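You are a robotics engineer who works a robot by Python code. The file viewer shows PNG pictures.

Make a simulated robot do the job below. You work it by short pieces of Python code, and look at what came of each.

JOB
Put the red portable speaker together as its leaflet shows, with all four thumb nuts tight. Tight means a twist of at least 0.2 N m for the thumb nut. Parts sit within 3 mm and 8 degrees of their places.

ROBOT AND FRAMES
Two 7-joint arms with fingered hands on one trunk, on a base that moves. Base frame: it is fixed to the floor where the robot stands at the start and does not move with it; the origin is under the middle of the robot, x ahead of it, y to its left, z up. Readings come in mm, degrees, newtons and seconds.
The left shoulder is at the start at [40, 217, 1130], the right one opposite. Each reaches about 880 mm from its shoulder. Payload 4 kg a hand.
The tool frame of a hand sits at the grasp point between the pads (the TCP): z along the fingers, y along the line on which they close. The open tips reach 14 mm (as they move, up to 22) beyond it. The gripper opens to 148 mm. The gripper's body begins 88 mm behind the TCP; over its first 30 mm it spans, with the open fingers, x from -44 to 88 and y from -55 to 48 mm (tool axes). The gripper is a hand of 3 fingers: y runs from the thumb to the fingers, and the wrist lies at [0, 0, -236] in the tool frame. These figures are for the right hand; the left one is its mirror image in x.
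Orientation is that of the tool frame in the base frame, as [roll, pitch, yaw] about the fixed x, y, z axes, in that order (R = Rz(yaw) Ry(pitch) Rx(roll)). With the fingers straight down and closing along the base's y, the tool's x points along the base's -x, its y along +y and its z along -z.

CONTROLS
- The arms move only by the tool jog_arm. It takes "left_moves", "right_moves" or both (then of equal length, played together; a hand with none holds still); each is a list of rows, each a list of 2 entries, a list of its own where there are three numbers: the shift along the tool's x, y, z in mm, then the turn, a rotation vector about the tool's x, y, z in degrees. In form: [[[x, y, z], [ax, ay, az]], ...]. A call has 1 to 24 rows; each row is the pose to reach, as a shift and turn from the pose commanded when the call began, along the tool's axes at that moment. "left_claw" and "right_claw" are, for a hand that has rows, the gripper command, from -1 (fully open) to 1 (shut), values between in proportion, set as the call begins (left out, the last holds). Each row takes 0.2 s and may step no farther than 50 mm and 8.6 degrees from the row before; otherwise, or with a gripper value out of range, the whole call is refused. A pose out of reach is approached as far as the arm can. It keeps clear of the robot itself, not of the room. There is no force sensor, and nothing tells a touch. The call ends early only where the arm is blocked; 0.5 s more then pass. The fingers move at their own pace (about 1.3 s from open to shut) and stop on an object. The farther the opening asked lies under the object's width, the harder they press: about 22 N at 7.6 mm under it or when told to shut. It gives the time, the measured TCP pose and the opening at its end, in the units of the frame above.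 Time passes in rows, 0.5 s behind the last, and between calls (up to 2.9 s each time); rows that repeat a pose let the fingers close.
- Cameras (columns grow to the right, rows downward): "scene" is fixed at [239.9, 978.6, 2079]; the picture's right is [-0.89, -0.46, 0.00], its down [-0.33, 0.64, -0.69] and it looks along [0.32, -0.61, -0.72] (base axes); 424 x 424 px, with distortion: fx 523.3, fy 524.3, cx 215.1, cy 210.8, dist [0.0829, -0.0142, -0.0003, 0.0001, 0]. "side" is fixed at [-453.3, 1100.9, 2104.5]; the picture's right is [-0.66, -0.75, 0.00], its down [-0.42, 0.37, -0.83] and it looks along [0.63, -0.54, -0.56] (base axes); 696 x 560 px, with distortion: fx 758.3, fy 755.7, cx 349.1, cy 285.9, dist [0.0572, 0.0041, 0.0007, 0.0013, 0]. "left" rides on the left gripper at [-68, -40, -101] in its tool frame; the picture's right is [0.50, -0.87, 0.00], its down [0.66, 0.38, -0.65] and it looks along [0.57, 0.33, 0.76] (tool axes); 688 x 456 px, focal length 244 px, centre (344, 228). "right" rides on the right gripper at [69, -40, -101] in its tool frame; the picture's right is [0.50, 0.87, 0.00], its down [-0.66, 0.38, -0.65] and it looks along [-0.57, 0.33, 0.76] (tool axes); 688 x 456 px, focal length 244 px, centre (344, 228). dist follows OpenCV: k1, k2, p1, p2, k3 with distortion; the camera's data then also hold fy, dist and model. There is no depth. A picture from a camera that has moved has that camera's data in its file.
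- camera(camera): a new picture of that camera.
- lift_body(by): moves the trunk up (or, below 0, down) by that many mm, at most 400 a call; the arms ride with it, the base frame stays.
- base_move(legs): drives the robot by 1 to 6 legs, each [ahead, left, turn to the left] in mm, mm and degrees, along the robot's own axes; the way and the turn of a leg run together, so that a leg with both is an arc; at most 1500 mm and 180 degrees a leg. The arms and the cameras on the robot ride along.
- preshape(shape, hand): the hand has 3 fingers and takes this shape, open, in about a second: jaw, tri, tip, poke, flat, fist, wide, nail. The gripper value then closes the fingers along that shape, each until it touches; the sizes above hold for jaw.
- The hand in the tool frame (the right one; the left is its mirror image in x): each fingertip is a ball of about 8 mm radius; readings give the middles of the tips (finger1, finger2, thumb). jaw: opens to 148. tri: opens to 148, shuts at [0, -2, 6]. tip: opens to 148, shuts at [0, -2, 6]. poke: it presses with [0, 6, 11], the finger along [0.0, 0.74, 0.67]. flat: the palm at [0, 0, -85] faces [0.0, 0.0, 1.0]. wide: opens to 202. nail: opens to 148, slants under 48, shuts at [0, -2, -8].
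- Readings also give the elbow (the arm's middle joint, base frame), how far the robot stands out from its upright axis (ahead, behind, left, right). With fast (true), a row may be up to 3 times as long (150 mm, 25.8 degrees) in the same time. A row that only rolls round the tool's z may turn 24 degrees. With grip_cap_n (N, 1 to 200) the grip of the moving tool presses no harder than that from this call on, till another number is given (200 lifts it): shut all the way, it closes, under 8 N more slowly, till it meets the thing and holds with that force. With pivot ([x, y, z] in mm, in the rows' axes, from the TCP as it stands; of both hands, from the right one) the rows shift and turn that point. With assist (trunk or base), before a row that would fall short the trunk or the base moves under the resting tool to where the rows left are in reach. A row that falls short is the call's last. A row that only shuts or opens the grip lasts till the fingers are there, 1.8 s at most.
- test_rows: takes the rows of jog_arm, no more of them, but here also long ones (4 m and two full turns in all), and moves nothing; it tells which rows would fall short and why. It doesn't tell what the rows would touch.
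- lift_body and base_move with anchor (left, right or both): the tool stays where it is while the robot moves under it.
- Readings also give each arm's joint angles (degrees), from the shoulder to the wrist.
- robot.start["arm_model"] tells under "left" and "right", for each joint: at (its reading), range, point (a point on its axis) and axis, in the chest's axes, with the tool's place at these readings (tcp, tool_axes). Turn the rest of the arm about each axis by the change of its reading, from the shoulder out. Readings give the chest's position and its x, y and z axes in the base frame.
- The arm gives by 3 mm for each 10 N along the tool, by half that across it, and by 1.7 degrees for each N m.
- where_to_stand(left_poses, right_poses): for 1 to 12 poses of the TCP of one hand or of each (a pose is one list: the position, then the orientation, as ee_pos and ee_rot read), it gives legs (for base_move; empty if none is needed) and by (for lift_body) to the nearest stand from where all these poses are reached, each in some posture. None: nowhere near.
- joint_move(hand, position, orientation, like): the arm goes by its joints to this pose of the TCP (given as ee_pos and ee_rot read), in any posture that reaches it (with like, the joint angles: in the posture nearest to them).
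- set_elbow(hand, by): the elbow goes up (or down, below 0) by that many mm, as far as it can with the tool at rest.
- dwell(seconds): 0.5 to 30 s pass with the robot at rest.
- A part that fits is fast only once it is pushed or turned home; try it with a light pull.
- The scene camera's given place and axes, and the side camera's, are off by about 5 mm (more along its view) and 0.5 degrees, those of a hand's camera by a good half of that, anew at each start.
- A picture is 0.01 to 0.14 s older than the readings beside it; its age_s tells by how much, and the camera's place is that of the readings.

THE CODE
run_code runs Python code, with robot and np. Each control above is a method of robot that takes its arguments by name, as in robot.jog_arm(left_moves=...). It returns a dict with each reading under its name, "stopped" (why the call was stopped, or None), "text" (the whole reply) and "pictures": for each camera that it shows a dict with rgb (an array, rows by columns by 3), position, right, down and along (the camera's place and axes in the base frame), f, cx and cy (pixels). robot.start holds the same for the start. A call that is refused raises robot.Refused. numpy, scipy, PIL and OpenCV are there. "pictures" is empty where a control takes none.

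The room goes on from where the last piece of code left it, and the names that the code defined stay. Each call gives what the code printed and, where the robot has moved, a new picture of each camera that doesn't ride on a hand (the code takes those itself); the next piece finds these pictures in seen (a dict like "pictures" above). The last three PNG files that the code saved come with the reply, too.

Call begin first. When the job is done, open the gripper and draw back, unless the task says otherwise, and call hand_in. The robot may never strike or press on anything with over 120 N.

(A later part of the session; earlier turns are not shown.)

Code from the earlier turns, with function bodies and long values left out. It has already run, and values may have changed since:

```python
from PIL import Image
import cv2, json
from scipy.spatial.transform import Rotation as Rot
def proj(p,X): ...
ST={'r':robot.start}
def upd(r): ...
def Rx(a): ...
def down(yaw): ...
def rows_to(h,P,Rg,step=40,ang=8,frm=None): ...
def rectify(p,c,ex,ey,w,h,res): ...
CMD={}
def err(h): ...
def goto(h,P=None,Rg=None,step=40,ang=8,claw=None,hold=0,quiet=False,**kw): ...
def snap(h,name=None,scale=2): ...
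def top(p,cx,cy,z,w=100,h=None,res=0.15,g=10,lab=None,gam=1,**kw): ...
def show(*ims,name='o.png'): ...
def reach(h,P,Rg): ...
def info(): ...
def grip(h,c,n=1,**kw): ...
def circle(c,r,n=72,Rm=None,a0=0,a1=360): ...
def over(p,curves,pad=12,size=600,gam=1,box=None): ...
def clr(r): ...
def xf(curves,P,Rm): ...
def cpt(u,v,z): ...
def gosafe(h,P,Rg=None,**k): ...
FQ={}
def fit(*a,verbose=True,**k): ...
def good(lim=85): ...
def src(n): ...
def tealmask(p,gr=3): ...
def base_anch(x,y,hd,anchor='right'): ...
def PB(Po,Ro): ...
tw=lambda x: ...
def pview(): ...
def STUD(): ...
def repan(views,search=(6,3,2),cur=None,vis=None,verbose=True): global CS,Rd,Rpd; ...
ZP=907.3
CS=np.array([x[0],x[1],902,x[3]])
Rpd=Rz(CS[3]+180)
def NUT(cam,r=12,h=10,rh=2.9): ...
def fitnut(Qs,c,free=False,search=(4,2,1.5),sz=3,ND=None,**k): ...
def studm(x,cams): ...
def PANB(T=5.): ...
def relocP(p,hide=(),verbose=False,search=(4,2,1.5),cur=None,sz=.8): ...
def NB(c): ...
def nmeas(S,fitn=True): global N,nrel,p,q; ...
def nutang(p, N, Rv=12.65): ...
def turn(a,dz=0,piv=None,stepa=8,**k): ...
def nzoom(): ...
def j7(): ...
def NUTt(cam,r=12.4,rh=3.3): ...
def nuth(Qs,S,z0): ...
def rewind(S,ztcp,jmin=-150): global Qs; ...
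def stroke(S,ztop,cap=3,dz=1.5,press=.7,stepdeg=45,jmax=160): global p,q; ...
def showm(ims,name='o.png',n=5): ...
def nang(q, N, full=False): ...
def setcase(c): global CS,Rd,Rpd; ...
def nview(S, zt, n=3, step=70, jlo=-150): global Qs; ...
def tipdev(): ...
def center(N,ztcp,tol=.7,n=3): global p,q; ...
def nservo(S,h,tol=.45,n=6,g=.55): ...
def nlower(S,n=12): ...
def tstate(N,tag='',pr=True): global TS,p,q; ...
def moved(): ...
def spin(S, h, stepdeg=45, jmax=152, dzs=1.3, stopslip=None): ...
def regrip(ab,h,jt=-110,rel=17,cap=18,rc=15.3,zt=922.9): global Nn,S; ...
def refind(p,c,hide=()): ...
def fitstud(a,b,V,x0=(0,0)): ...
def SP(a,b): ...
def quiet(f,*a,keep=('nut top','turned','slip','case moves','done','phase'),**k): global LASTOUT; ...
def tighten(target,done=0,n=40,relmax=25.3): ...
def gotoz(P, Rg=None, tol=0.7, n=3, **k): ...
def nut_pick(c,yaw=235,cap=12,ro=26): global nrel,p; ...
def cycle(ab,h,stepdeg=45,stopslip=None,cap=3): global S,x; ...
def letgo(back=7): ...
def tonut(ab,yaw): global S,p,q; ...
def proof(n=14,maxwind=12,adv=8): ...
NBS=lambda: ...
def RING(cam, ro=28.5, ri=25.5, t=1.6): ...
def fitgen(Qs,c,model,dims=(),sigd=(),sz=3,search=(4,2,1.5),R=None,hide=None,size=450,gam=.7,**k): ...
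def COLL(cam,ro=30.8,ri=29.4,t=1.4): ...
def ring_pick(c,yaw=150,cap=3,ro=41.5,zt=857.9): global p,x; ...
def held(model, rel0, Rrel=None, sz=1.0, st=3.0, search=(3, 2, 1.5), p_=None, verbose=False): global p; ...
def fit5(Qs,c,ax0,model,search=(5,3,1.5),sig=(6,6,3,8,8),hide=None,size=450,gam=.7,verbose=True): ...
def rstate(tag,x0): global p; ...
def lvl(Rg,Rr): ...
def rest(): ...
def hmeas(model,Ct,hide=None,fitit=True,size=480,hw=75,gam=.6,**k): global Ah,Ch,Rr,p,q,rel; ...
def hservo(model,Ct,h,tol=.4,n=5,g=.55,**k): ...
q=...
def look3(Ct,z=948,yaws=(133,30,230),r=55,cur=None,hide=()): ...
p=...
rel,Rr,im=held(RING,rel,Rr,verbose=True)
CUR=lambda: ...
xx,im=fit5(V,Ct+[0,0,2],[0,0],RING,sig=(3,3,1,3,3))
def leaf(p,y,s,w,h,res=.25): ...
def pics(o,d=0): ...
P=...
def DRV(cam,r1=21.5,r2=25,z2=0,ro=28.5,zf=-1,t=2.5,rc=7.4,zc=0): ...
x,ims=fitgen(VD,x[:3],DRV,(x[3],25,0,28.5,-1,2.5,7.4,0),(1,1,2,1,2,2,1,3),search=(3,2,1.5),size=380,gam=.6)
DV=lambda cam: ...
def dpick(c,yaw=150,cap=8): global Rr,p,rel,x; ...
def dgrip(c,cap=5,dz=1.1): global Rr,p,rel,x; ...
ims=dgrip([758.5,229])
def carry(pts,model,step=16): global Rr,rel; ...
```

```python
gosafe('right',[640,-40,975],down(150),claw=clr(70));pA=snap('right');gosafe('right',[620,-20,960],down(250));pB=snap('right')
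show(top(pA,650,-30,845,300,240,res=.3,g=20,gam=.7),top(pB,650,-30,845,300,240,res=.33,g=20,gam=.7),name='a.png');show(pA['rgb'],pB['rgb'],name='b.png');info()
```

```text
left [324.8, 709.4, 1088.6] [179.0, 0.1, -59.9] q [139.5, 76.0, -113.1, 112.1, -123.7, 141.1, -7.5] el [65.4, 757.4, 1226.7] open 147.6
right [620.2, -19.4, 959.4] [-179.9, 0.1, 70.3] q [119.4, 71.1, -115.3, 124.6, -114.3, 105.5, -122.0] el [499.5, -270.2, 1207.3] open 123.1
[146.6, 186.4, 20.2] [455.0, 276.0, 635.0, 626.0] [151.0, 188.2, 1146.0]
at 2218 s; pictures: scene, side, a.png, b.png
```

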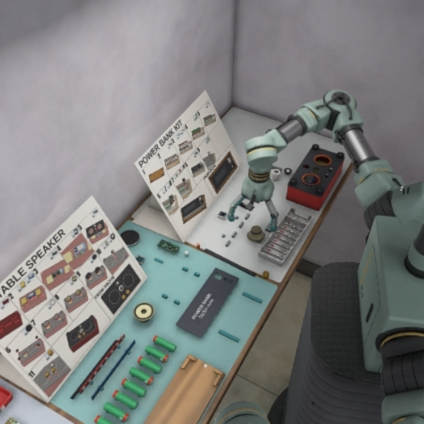

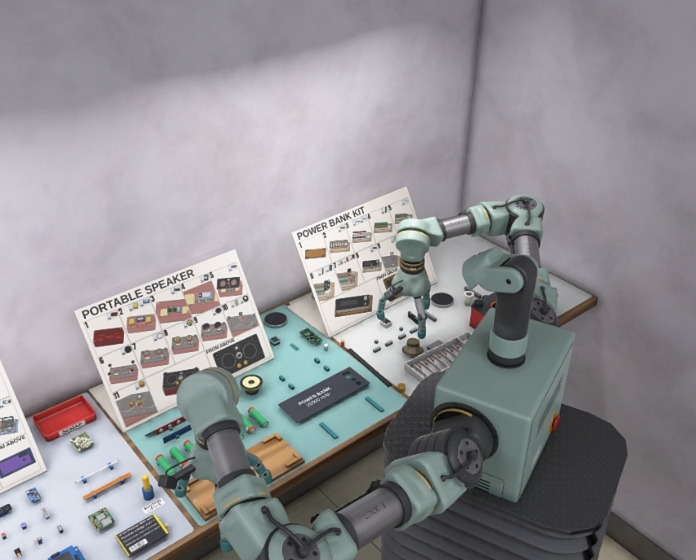

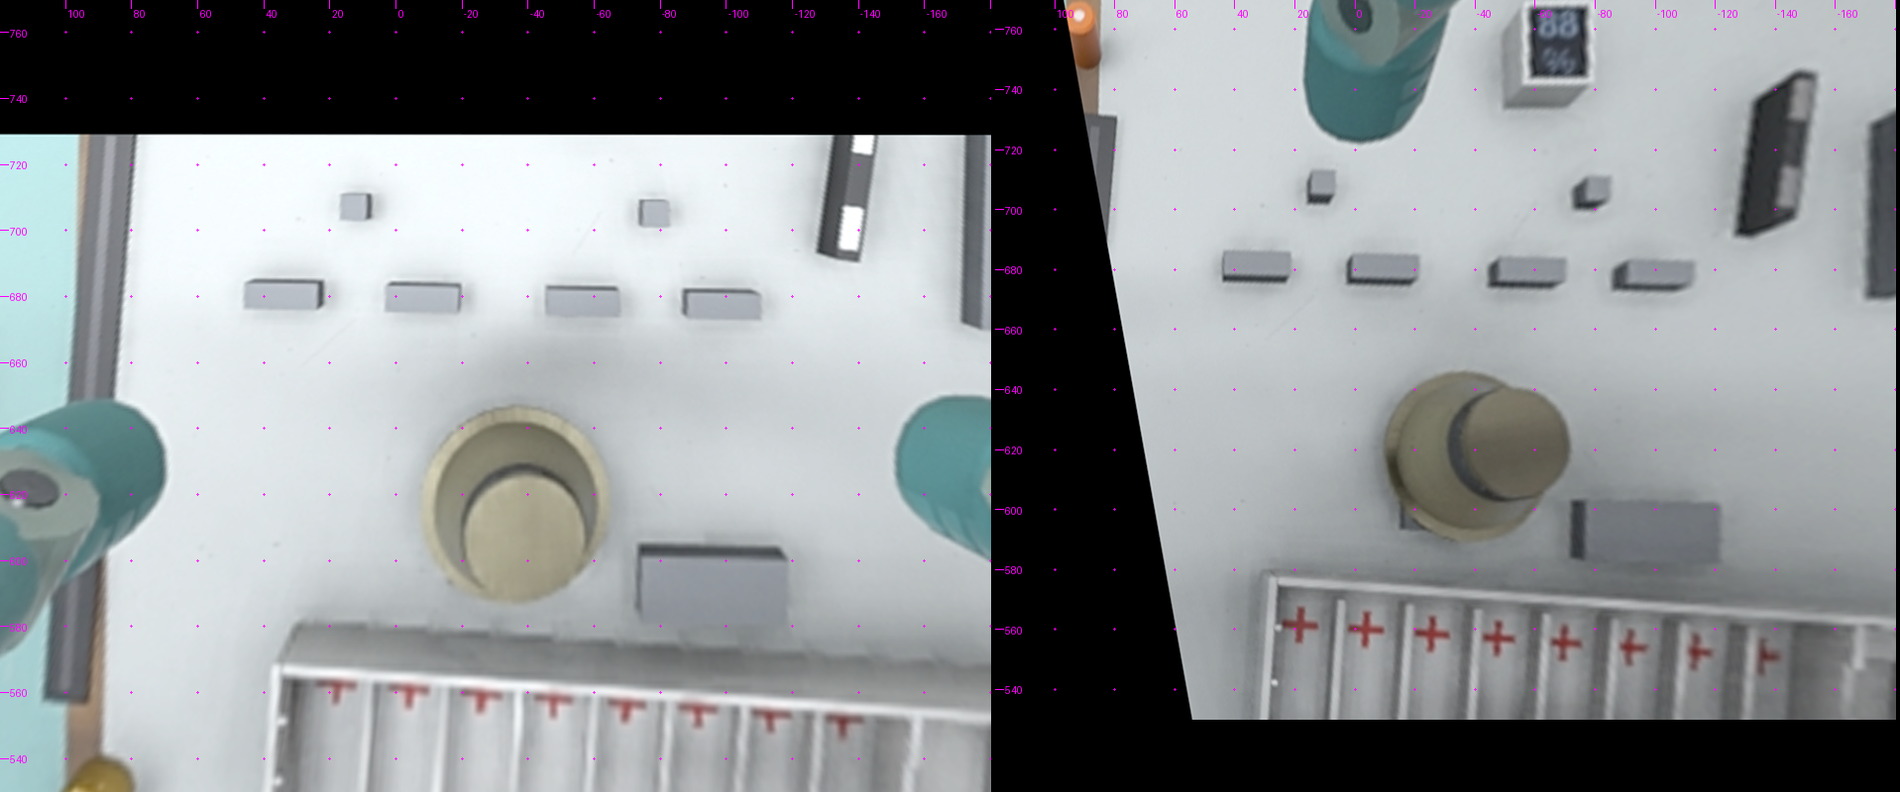

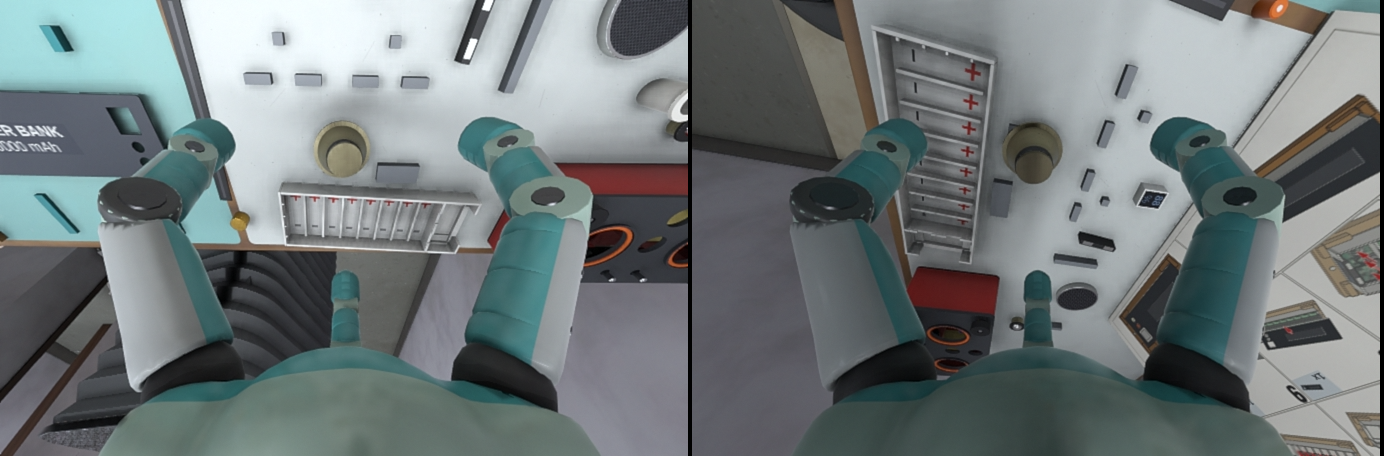

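```python
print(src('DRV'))
p=snap('right');info()
c=np.array([617,-36,860.])
a=over(p,[np.array([c])],box=(*proj(p,c),90),size=800,gam=.7)
show(a,cv2.resize(p['rgb'],None,fx=1.5,fy=1.5))
for k in seen: print(k)
ps=robot.camera(camera='side')['pictures']['side'];Image.fromarray(ps['rgb']).resize((1392,1120),Image.LANCZOS).save('side.png')
```

```text
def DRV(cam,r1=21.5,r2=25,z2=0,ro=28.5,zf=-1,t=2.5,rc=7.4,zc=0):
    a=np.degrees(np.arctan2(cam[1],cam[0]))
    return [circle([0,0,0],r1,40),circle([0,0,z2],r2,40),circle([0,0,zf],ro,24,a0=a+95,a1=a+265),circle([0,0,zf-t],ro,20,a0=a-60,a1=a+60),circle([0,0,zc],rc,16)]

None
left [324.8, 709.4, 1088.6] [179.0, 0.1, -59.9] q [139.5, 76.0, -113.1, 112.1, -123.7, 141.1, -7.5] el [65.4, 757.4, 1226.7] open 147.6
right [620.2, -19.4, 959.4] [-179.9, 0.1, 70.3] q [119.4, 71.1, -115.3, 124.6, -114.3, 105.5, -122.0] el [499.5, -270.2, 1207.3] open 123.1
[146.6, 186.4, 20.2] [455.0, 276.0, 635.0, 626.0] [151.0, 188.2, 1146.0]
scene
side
at 2218 s; pictures: o.png, side.png
```

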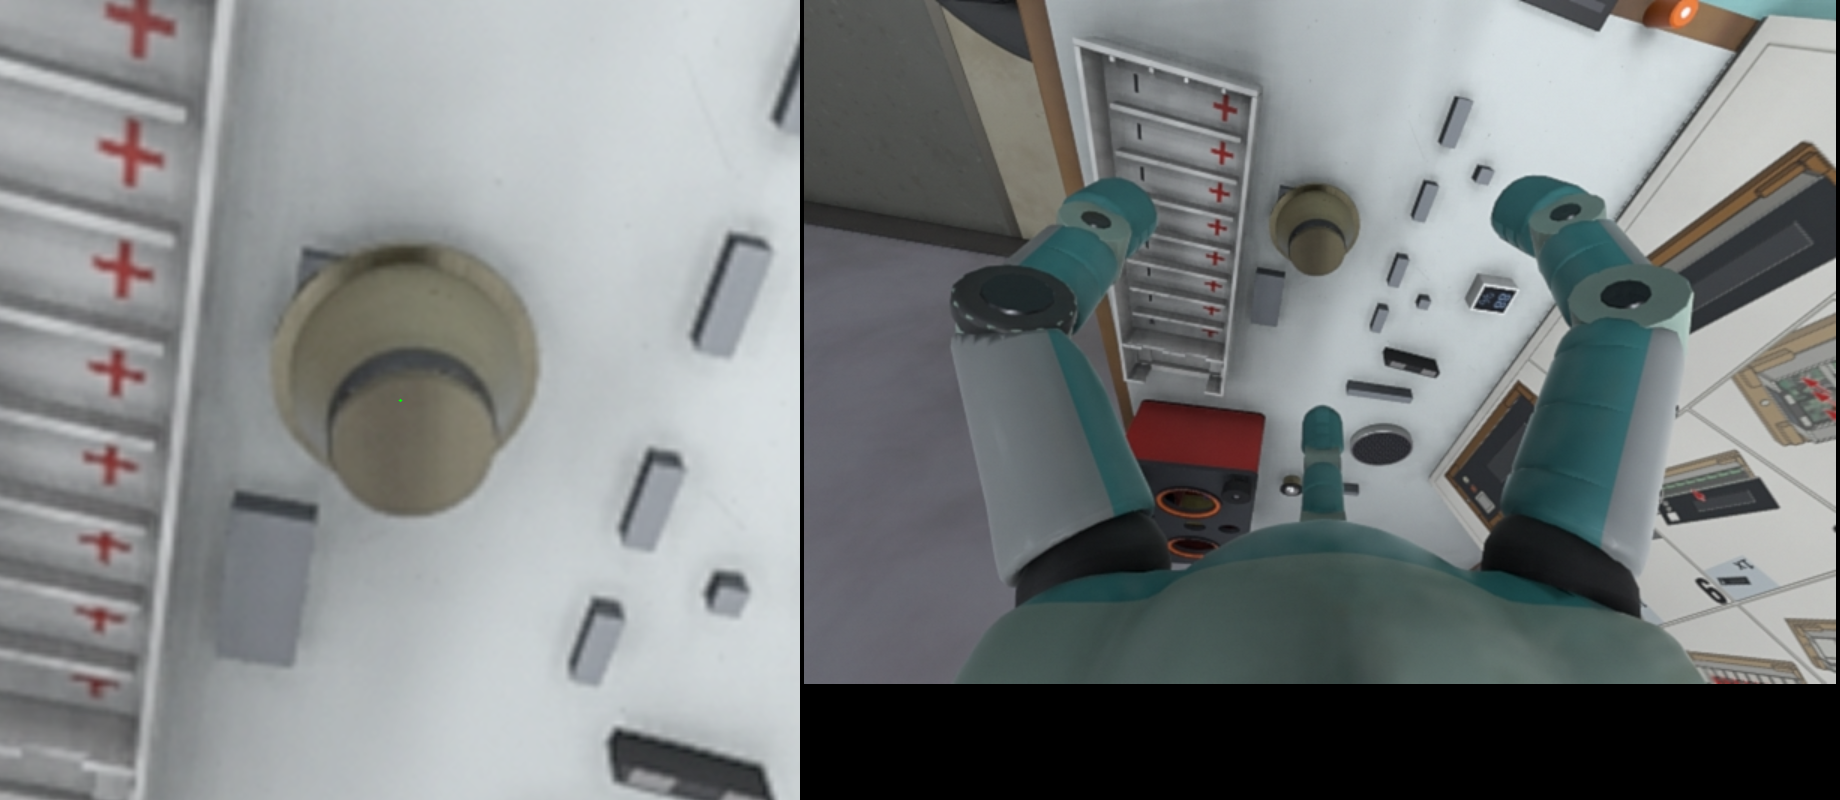

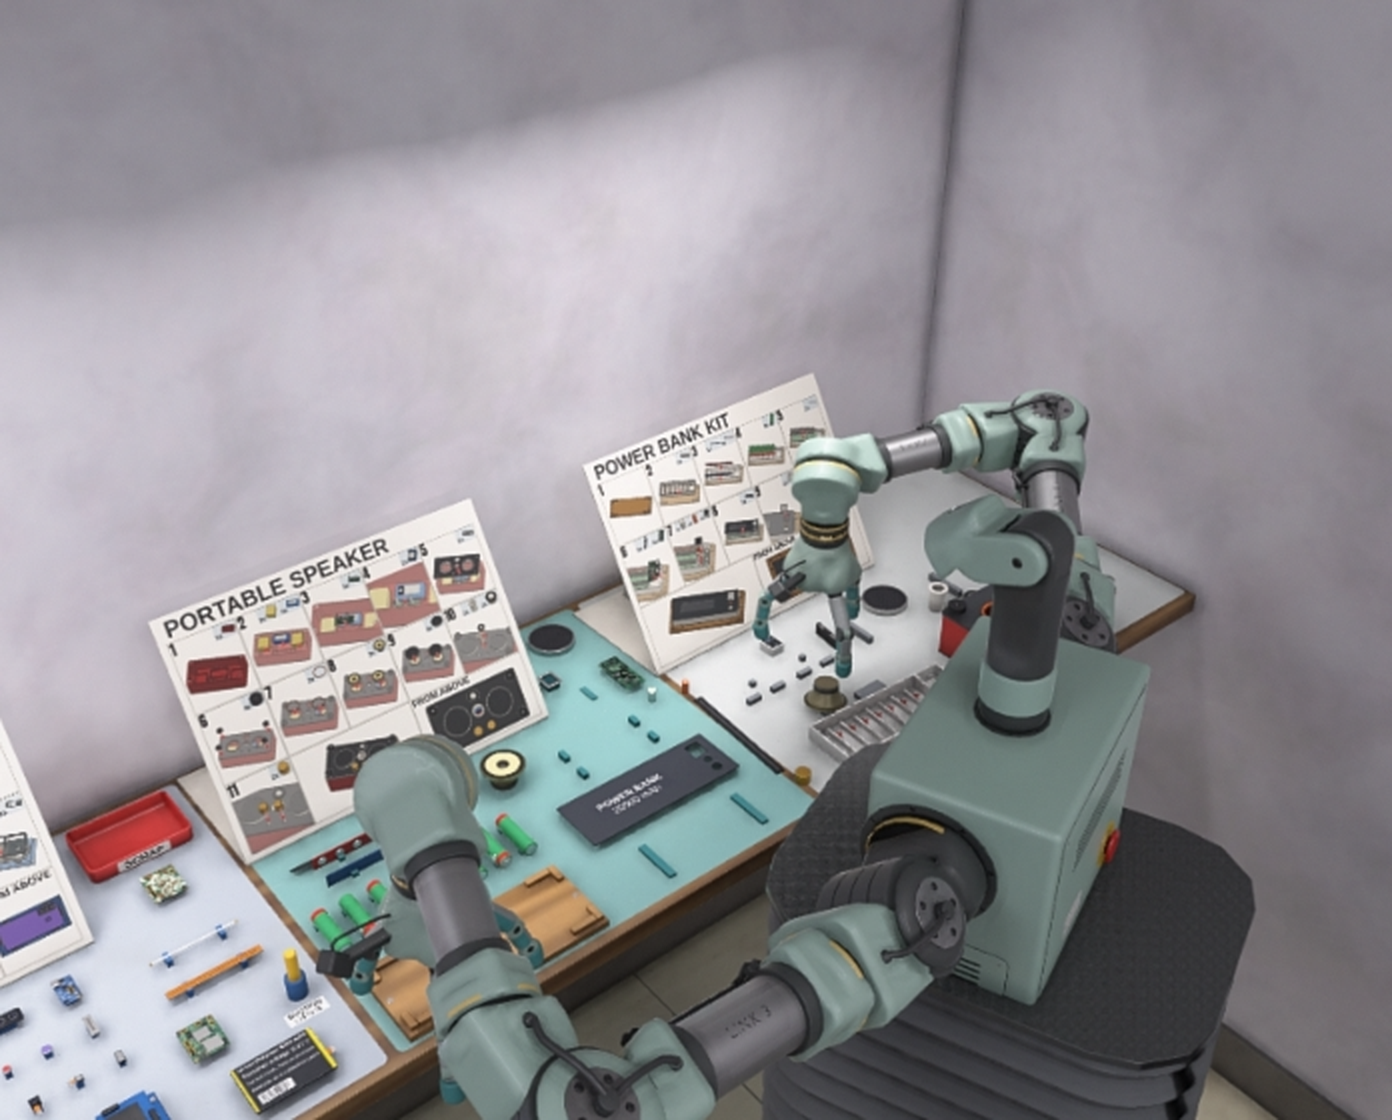

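```python
Qs=[p]
for P,yw in [([617,-36,925],190),([617,-36,925],120)]:
    gosafe('right',P,down(yw));Qs.append(snap('right'))
print([np.round(q['position']) for q in Qs])
show(*[over(q,[np.array([c])],box=(*proj(q,c),65),size=620,gam=.7) for q in Qs]);info()
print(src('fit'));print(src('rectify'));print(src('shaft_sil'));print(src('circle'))
```

```text
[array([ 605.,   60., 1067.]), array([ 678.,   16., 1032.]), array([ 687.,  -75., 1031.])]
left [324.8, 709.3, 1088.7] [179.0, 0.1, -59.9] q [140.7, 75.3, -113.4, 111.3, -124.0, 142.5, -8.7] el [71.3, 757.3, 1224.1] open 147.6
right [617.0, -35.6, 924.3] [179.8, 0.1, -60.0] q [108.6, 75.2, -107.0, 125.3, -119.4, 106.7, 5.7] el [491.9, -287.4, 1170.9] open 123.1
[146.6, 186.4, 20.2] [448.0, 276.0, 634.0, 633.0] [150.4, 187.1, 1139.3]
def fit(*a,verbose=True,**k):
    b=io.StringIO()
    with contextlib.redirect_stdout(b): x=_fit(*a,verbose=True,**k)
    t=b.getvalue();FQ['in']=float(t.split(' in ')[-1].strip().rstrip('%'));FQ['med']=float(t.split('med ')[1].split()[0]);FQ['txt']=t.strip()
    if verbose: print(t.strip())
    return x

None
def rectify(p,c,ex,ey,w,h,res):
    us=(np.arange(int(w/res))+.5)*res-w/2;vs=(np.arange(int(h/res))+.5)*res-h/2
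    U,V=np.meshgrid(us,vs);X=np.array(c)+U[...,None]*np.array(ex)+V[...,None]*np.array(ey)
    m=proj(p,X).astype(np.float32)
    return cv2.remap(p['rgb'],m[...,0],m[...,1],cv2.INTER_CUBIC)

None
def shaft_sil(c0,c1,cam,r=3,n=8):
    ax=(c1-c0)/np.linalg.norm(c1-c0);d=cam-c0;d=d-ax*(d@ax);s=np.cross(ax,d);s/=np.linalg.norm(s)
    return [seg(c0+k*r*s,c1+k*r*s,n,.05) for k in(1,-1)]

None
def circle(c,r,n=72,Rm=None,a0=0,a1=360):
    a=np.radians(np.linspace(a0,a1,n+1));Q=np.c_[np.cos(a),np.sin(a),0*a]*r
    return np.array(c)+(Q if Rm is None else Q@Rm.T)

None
at 2223 s; pictures: scene, side, o.png
```

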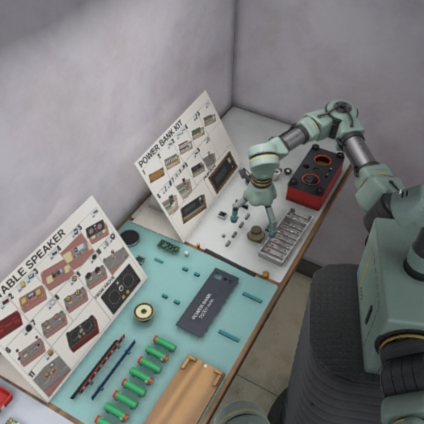

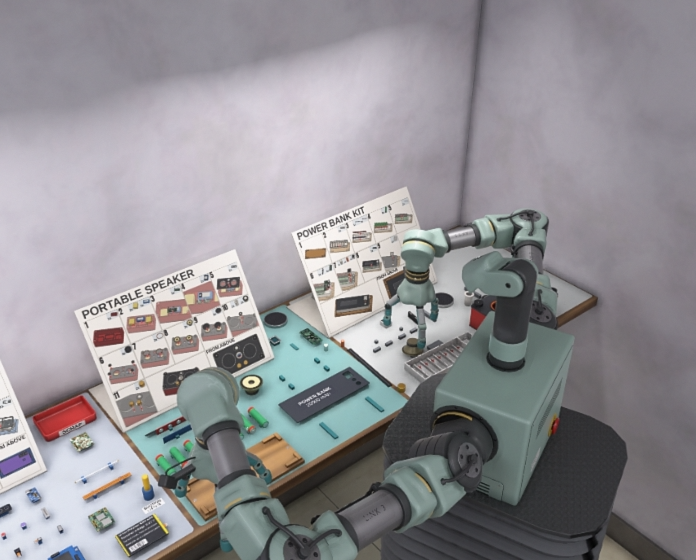

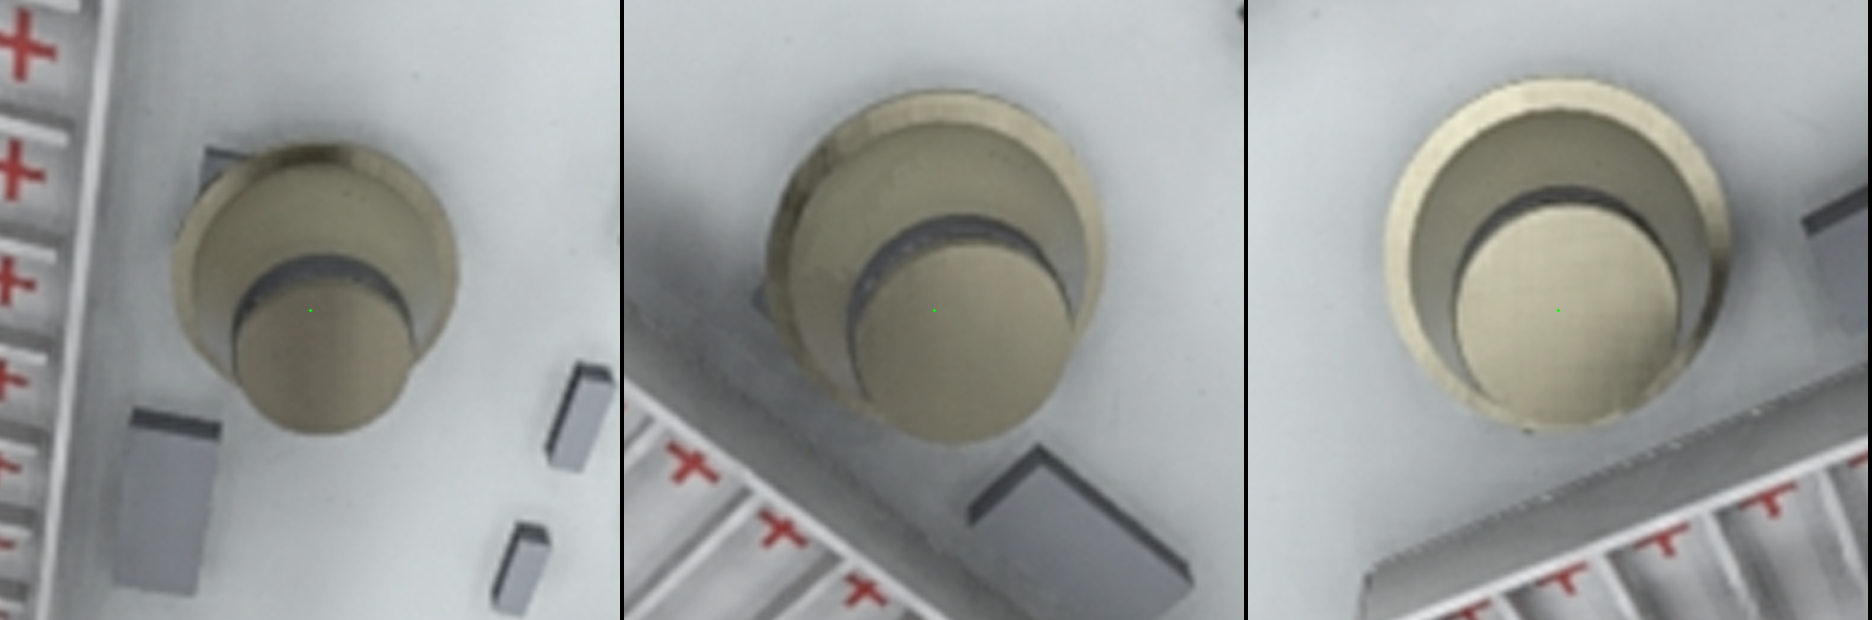

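```python
def UD(cam,rm=16.5,zf=-26.5,rj=24,zm=-9,ro=28.5,rm2=None):
    a=np.degrees(np.arctan2(cam[1],cam[0]))
    return [circle([0,0,0],rm,40),circle([0,0,zf],ro,40,a0=a-115,a1=a+115),circle([0,0,zf],rj,30,a0=a-100,a1=a+100),circle([0,0,zm],rm if rm2 is None else rm2,20,a0=a-60,a1=a+60)]
def fitUD(Qs,x0,search=(8,5,3,1.5)):
    RR=lambda x:Rot.from_rotvec(np.radians([x[3],x[4],0])).as_matrix()
    nc=4;ids=np.repeat(np.arange(len(Qs)),nc)
    for q in Qs: tealmask(q)
    vis=lambda p,M,ci,x:(ids[ci]==[i for i,q in enumerate(Qs) if q is p][0])
    cams=[RR(x0).T@(q['position']-np.array(x0[:3])) for q in Qs]
    m=lambda x:xf(sum([UD(cm,*x[5:9]) for cm in cams],[]),x[:3],RR(x))
    x=fit(m,list(x0),Qs,sig=[6,6,6,8,8,2,3,2,3],search=search,vis=vis);M=m(x)
    return x,[over(q,M[nc*i:nc*i+nc],size=600,gam=.7,pad=10) for i,q in enumerate(Qs)]
x,ims=fitUD(Qs,[619,-38,874,4,4,16.5,-26.5,24,-9]);x,ims=fitUD(Qs,x,(3,2,1.5));show(*ims);print(x)
```

```text
fit [620.2, -38.86, 873.57, 5.1, 4.89, 16.61, -26.59, 24.5, -8.42] n [128, 122, 112] med 0.20 in 94%
fit [620.31, -39.39, 873.65, 6.26, 5.24, 16.32, -26.73, 24.53, -10.17] n [128, 126, 125] med 0.23 in 96%
[620.3 -39.4 873.6   6.3   5.2  16.3 -26.7  24.5 -10.2]
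at 2223 s; pictures: o.png
```

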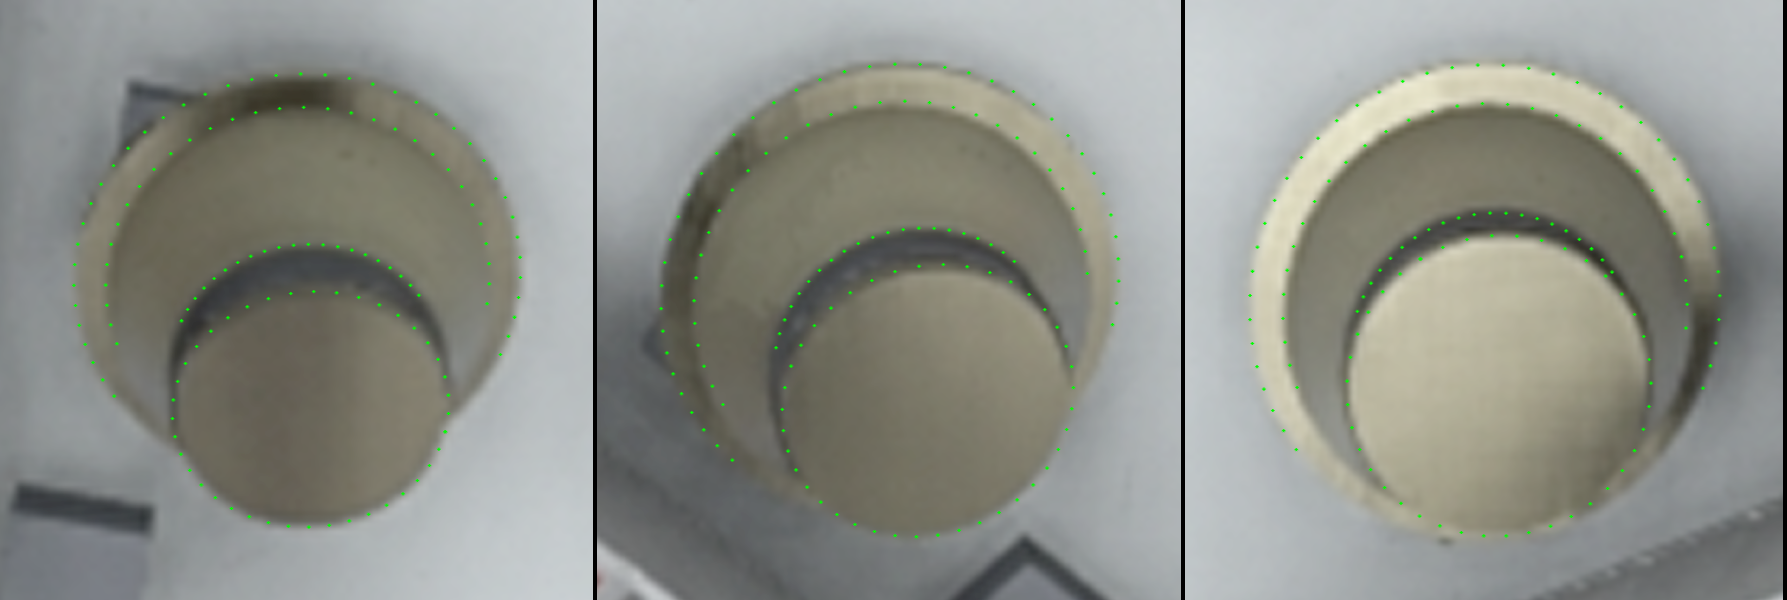

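```python
XD=x.copy()
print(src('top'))
def gridmap(p,c,w,h,res=.6,z=841.3,gam=.8):
    im=rectify(p,[c[0],c[1],z],[0,-1,0],[-1,0,0],w,h,res);im=np.ascontiguousarray((255*(im/255.)**gam).astype(np.uint8))
    for X in range(0,1200,50):
        v=int((c[0]+h/2-X)/res)
        if 0<=v<im.shape[0]: cv2.line(im,(0,v),(im.shape[1],v),(255,255,0),1);cv2.putText(im,str(X),(2,v-2),0,.45,(255,0,0),1)
    for Y in range(-700,900,50):
        u=int((c[1]+w/2-Y)/res)
        if 0<=u<im.shape[1]: cv2.line(im,(u,0),(u,im.shape[0]),(255,255,0),1);cv2.putText(im,str(Y),(u+2,12),0,.45,(255,0,0),1)
    return im
gosafe('right',[600,-60,1060],down(150),claw=-1);p=snap('right');info()
show(gridmap(p,[640,-40],760,420,.45))
```

```text
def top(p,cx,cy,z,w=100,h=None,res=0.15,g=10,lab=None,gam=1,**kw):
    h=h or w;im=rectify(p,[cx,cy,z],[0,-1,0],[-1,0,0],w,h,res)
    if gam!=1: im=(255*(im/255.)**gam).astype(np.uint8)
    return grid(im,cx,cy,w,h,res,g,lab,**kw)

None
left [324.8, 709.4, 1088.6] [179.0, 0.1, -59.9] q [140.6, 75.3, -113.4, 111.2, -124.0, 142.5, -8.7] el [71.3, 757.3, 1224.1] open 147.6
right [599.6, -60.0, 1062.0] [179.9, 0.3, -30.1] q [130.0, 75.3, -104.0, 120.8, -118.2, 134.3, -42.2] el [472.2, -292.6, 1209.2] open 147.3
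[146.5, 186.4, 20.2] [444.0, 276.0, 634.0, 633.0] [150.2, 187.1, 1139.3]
at 2225 s; pictures: scene, side, o.png
```

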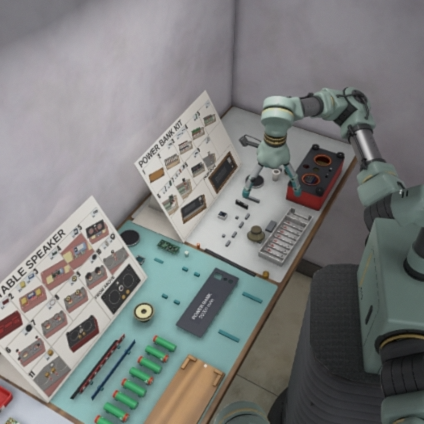

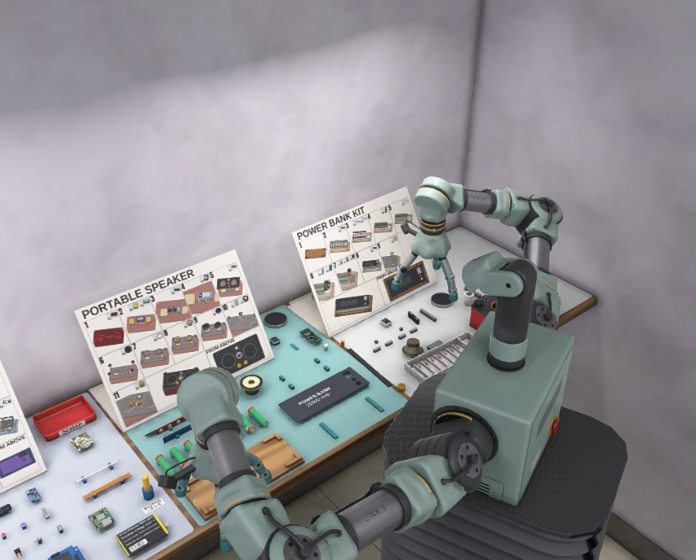

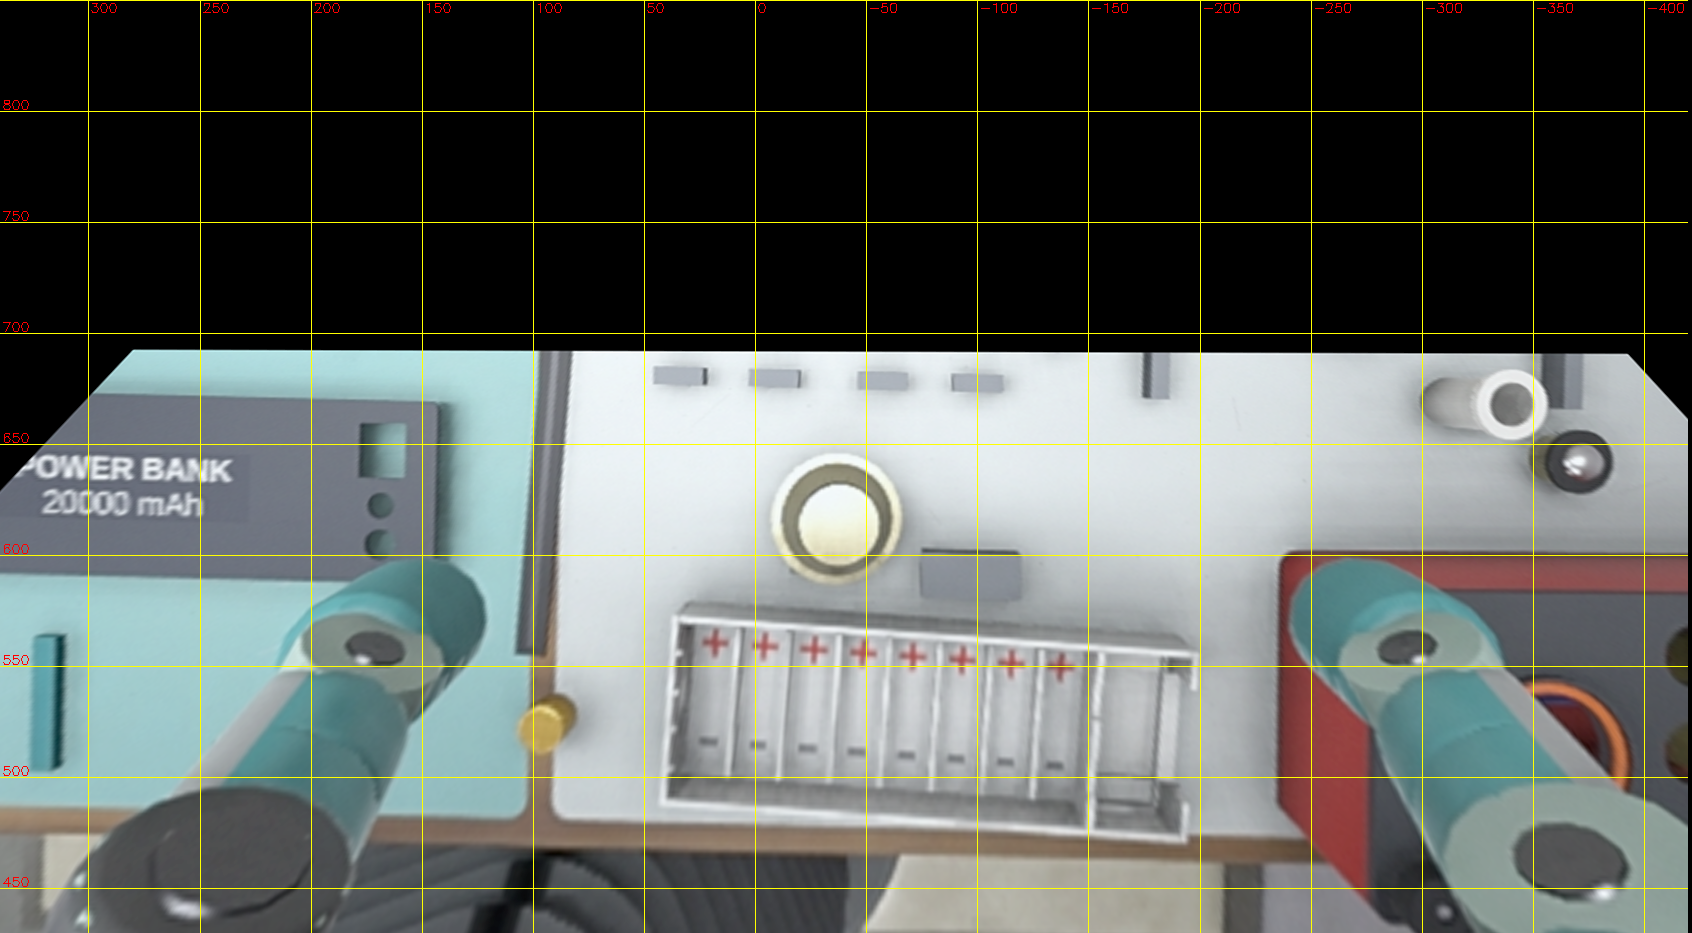

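```python
ims=[]
for r_ in (24,40):
    grip('right',clr(r_),3);p=snap('right');P,Rt=p['T']
    e=np.array([0,-1,0.]);c0=P+Rt@(e*45+[0,0,-45]);im=rectify(p,c0,Rt@e,Rt@np.array([0,0,1.]),130,150,.2);im=np.ascontiguousarray(im)
    for a in range(-20,111,10):
        u=int((a-45+65)/.2);cv2.line(im,(u,0),(u,750),(255,255,0),1);cv2.putText(im,str(a),(u+2,12),0,.4,(255,0,0),1)
    for b in range(-120,31,10):
        v=int((b+45+75)/.2);cv2.line(im,(0,v),(650,v),(255,255,0),1);cv2.putText(im,str(b),(2,v-2),0,.4,(255,0,0),1)
    ims.append(im)
show(*ims)
def tilt(yaw,th): return down(yaw)@Rx(th)
print(tilt(0,80).round(2))
am=robot.start['arm_model']['right']
print(am if not isinstance(am,dict) else {k:(v if k!='joints' else [j['range'] for j in v]) for k,v in am.items()})
```

```text
[[-1.   0.   0. ]
 [ 0.   0.2 -1. ]
 [ 0.  -1.  -0.2]]
{'at': [-11.9, 141.44, 20.01, 103.21, -70.06, 96.57, 84.82], 'range': [[-66.0, 170.0], [-23.0, 147.0], [-147.0, 147.0], [2.0, 144.0], [-164.0, 164.0], [-164.0, 164.0], [-172.0, 172.0]], 'point': [[35.6, -145.1, 1.1], [35.6, -215.2, 1.2], [52.9, -283.4, 85.2], [122.3, -434.5, 281.7], [213.7, -415.1, 290.3], [384.1, -339.0, 260.6], [384.5, -339.1, 205.6]], 'axis': [[0.0, -1.0, 0.0012], [-0.9793, 0.0002, 0.2024], [0.1583, -0.6224, 0.7665], [-0.2165, 0.7355, 0.642], [0.9017, 0.4028, -0.1573], [0.0824, 0.8621, -0.4999], [0.008, -0.0005, -1.0]], 'slides': [False, False, False, False, False, False, False], 'tcp': [386.0, -339.1, 24.9], 'tool_axes': [[-1.0, 0.0002, -0.008], [0.0002, 1.0, -0.0005], [0.008, -0.0005, -1.0]]}
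at 2228 s; pictures: scene, side, o.png
```

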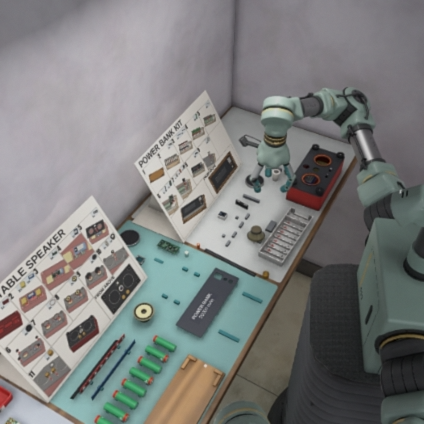

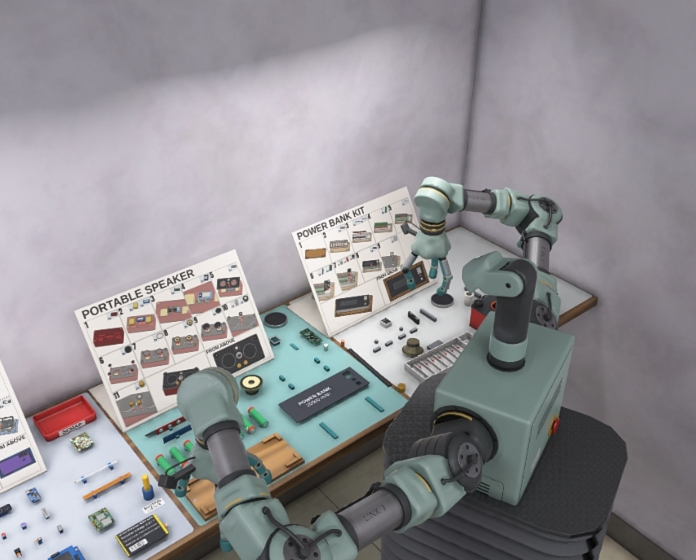

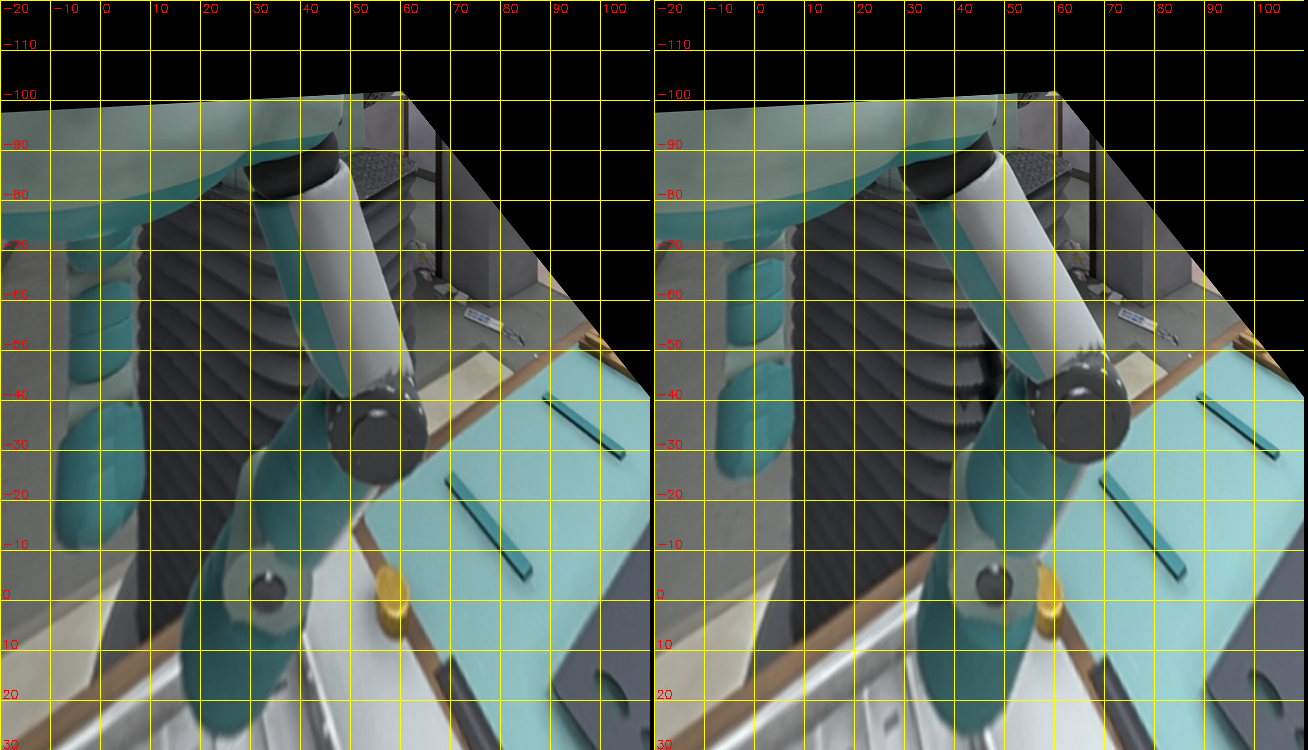

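```python
gosafe('right',[625,-40,980],down(0));info()
for P in ([638,-129,960],[638,-129,881]):
    print(robot.test_rows(right_moves=rows_to('right',np.array(P,float),tilt(0,78),30,6,CMD['right'])[:24])['text'])
def ee(P,Rg): return list(map(float,P))+list(map(float,Rot.from_matrix(Rg).as_euler('xyz',degrees=True)))
print(robot.where_to_stand(right_poses=[ee([638,-129,881],tilt(0,78)),ee([620,-39,875],tilt(0,0)),ee([638,-129,900],tilt(0,40))])['text'])
```

```text
left [324.9, 709.3, 1088.5] [179.0, 0.1, -59.9] q [141.0, 75.1, -113.4, 111.1, -124.1, 142.9, -9.1] el [67.9, 757.2, 1222.3] open 147.6
right [626.5, -38.9, 979.8] [179.7, 0.1, 179.7] q [105.4, 74.7, -92.1, 121.9, -121.7, 121.7, 116.4] el [490.7, -281.9, 1169.4] open 62.9
[146.6, 186.4, 20.2] [445.0, 276.0, 634.0, 629.0] [150.8, 187.2, 1136.4]
right hand would fall short: row 13 (row 13: joint 3, 5, 6 at its end (1 is at the shoulder); short by 5.0 mm and 3.0 degrees; another posture of the arm reaches the last pose; with assist the robot looks for a place from which the rows are in reach)
right fingertips at the last pose, as now bent (base frame): [[603.0, -131.0, 939.0], [673.0, -131.0, 939.0], [638.0, -143.0, 998.0]]
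every row is in reach
right fingertips at the last pose, as now bent (base frame): [[603.0, -131.0, 860.0], [673.0, -131.0, 860.0], [638.0, -143.0, 919.0]]
legs: []
by: 0.0
at 2234 s; pictures: scene, side
```

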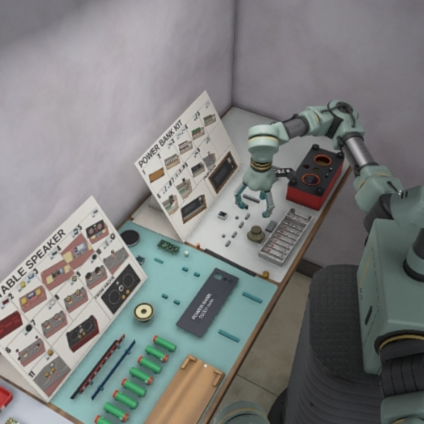

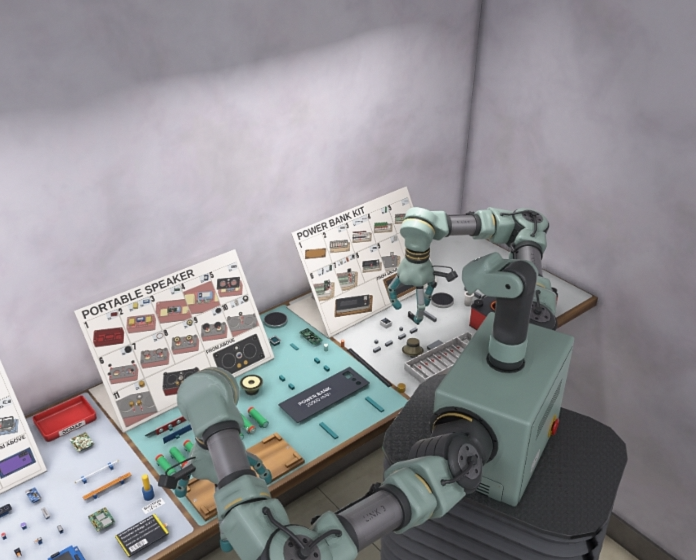

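```python
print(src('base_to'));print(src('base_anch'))
gosafe('right',[600,-60,1000],down(0))
base_anch(146,350,12);info()
```

```text
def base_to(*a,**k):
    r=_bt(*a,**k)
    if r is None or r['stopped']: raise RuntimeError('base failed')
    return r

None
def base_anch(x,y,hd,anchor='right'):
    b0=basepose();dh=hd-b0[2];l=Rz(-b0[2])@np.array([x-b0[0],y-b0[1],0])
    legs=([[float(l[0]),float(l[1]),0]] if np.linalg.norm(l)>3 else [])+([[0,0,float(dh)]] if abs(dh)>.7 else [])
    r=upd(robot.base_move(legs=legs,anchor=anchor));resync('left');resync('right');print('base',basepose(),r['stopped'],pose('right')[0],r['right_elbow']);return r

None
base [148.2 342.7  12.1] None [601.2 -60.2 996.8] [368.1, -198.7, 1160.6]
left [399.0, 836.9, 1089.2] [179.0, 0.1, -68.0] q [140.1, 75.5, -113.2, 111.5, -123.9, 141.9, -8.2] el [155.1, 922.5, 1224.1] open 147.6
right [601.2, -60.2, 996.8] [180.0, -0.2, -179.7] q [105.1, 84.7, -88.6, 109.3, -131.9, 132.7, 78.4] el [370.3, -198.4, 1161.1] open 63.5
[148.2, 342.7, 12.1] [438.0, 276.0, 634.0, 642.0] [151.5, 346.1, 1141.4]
at 2242 s; pictures: scene, side
```

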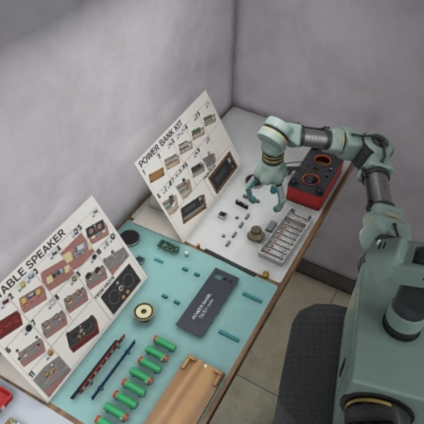

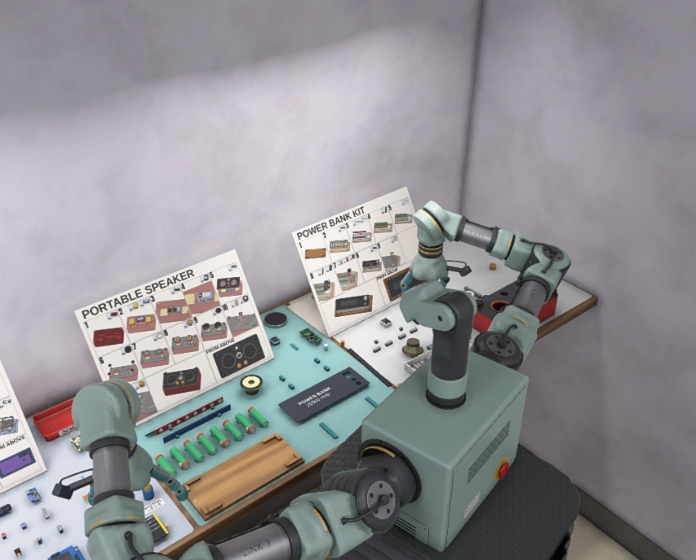

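```python
gosafe('right',[638,-129,930],down(0));info()
ok=reach('right',np.array([638,-129,930.]),tilt(0,78));print(ok)
if ok:
    for th in (26,52,78):
        goto('right',[638,-129,930],tilt(0,th),ang=5);print(th,ST['r']['right_joint angles'],ST['r']['right_elbow'],err('right'))
    print(reach('right',np.array([638,-129,880.]),tilt(0,78)))
```

```text
left [398.9, 836.7, 1089.3] [179.0, 0.1, -68.0] q [140.1, 75.5, -113.2, 111.5, -123.9, 141.9, -8.2] el [155.1, 922.5, 1224.1] open 147.6
right [638.6, -129.8, 929.8] [180.0, -0.2, -179.7] q [95.7, 85.3, -91.6, 94.0, -127.5, 115.4, 72.2] el [364.8, -198.6, 1146.4] open 63.5
[148.2, 342.7, 12.1] [454.0, 276.0, 634.0, 650.0] [151.5, 346.0, 1141.4]
right hand would fall short: row 4, 5 (row 4: joint 3, 5 at its end (1 is at the shoulder); short by 1.0 mm and 4.0 degrees; another posture of the arm reaches the last pose; with assist the robot looks for a place from which the rows are in reach)
False
at 2244 s; pictures: scene, side
```

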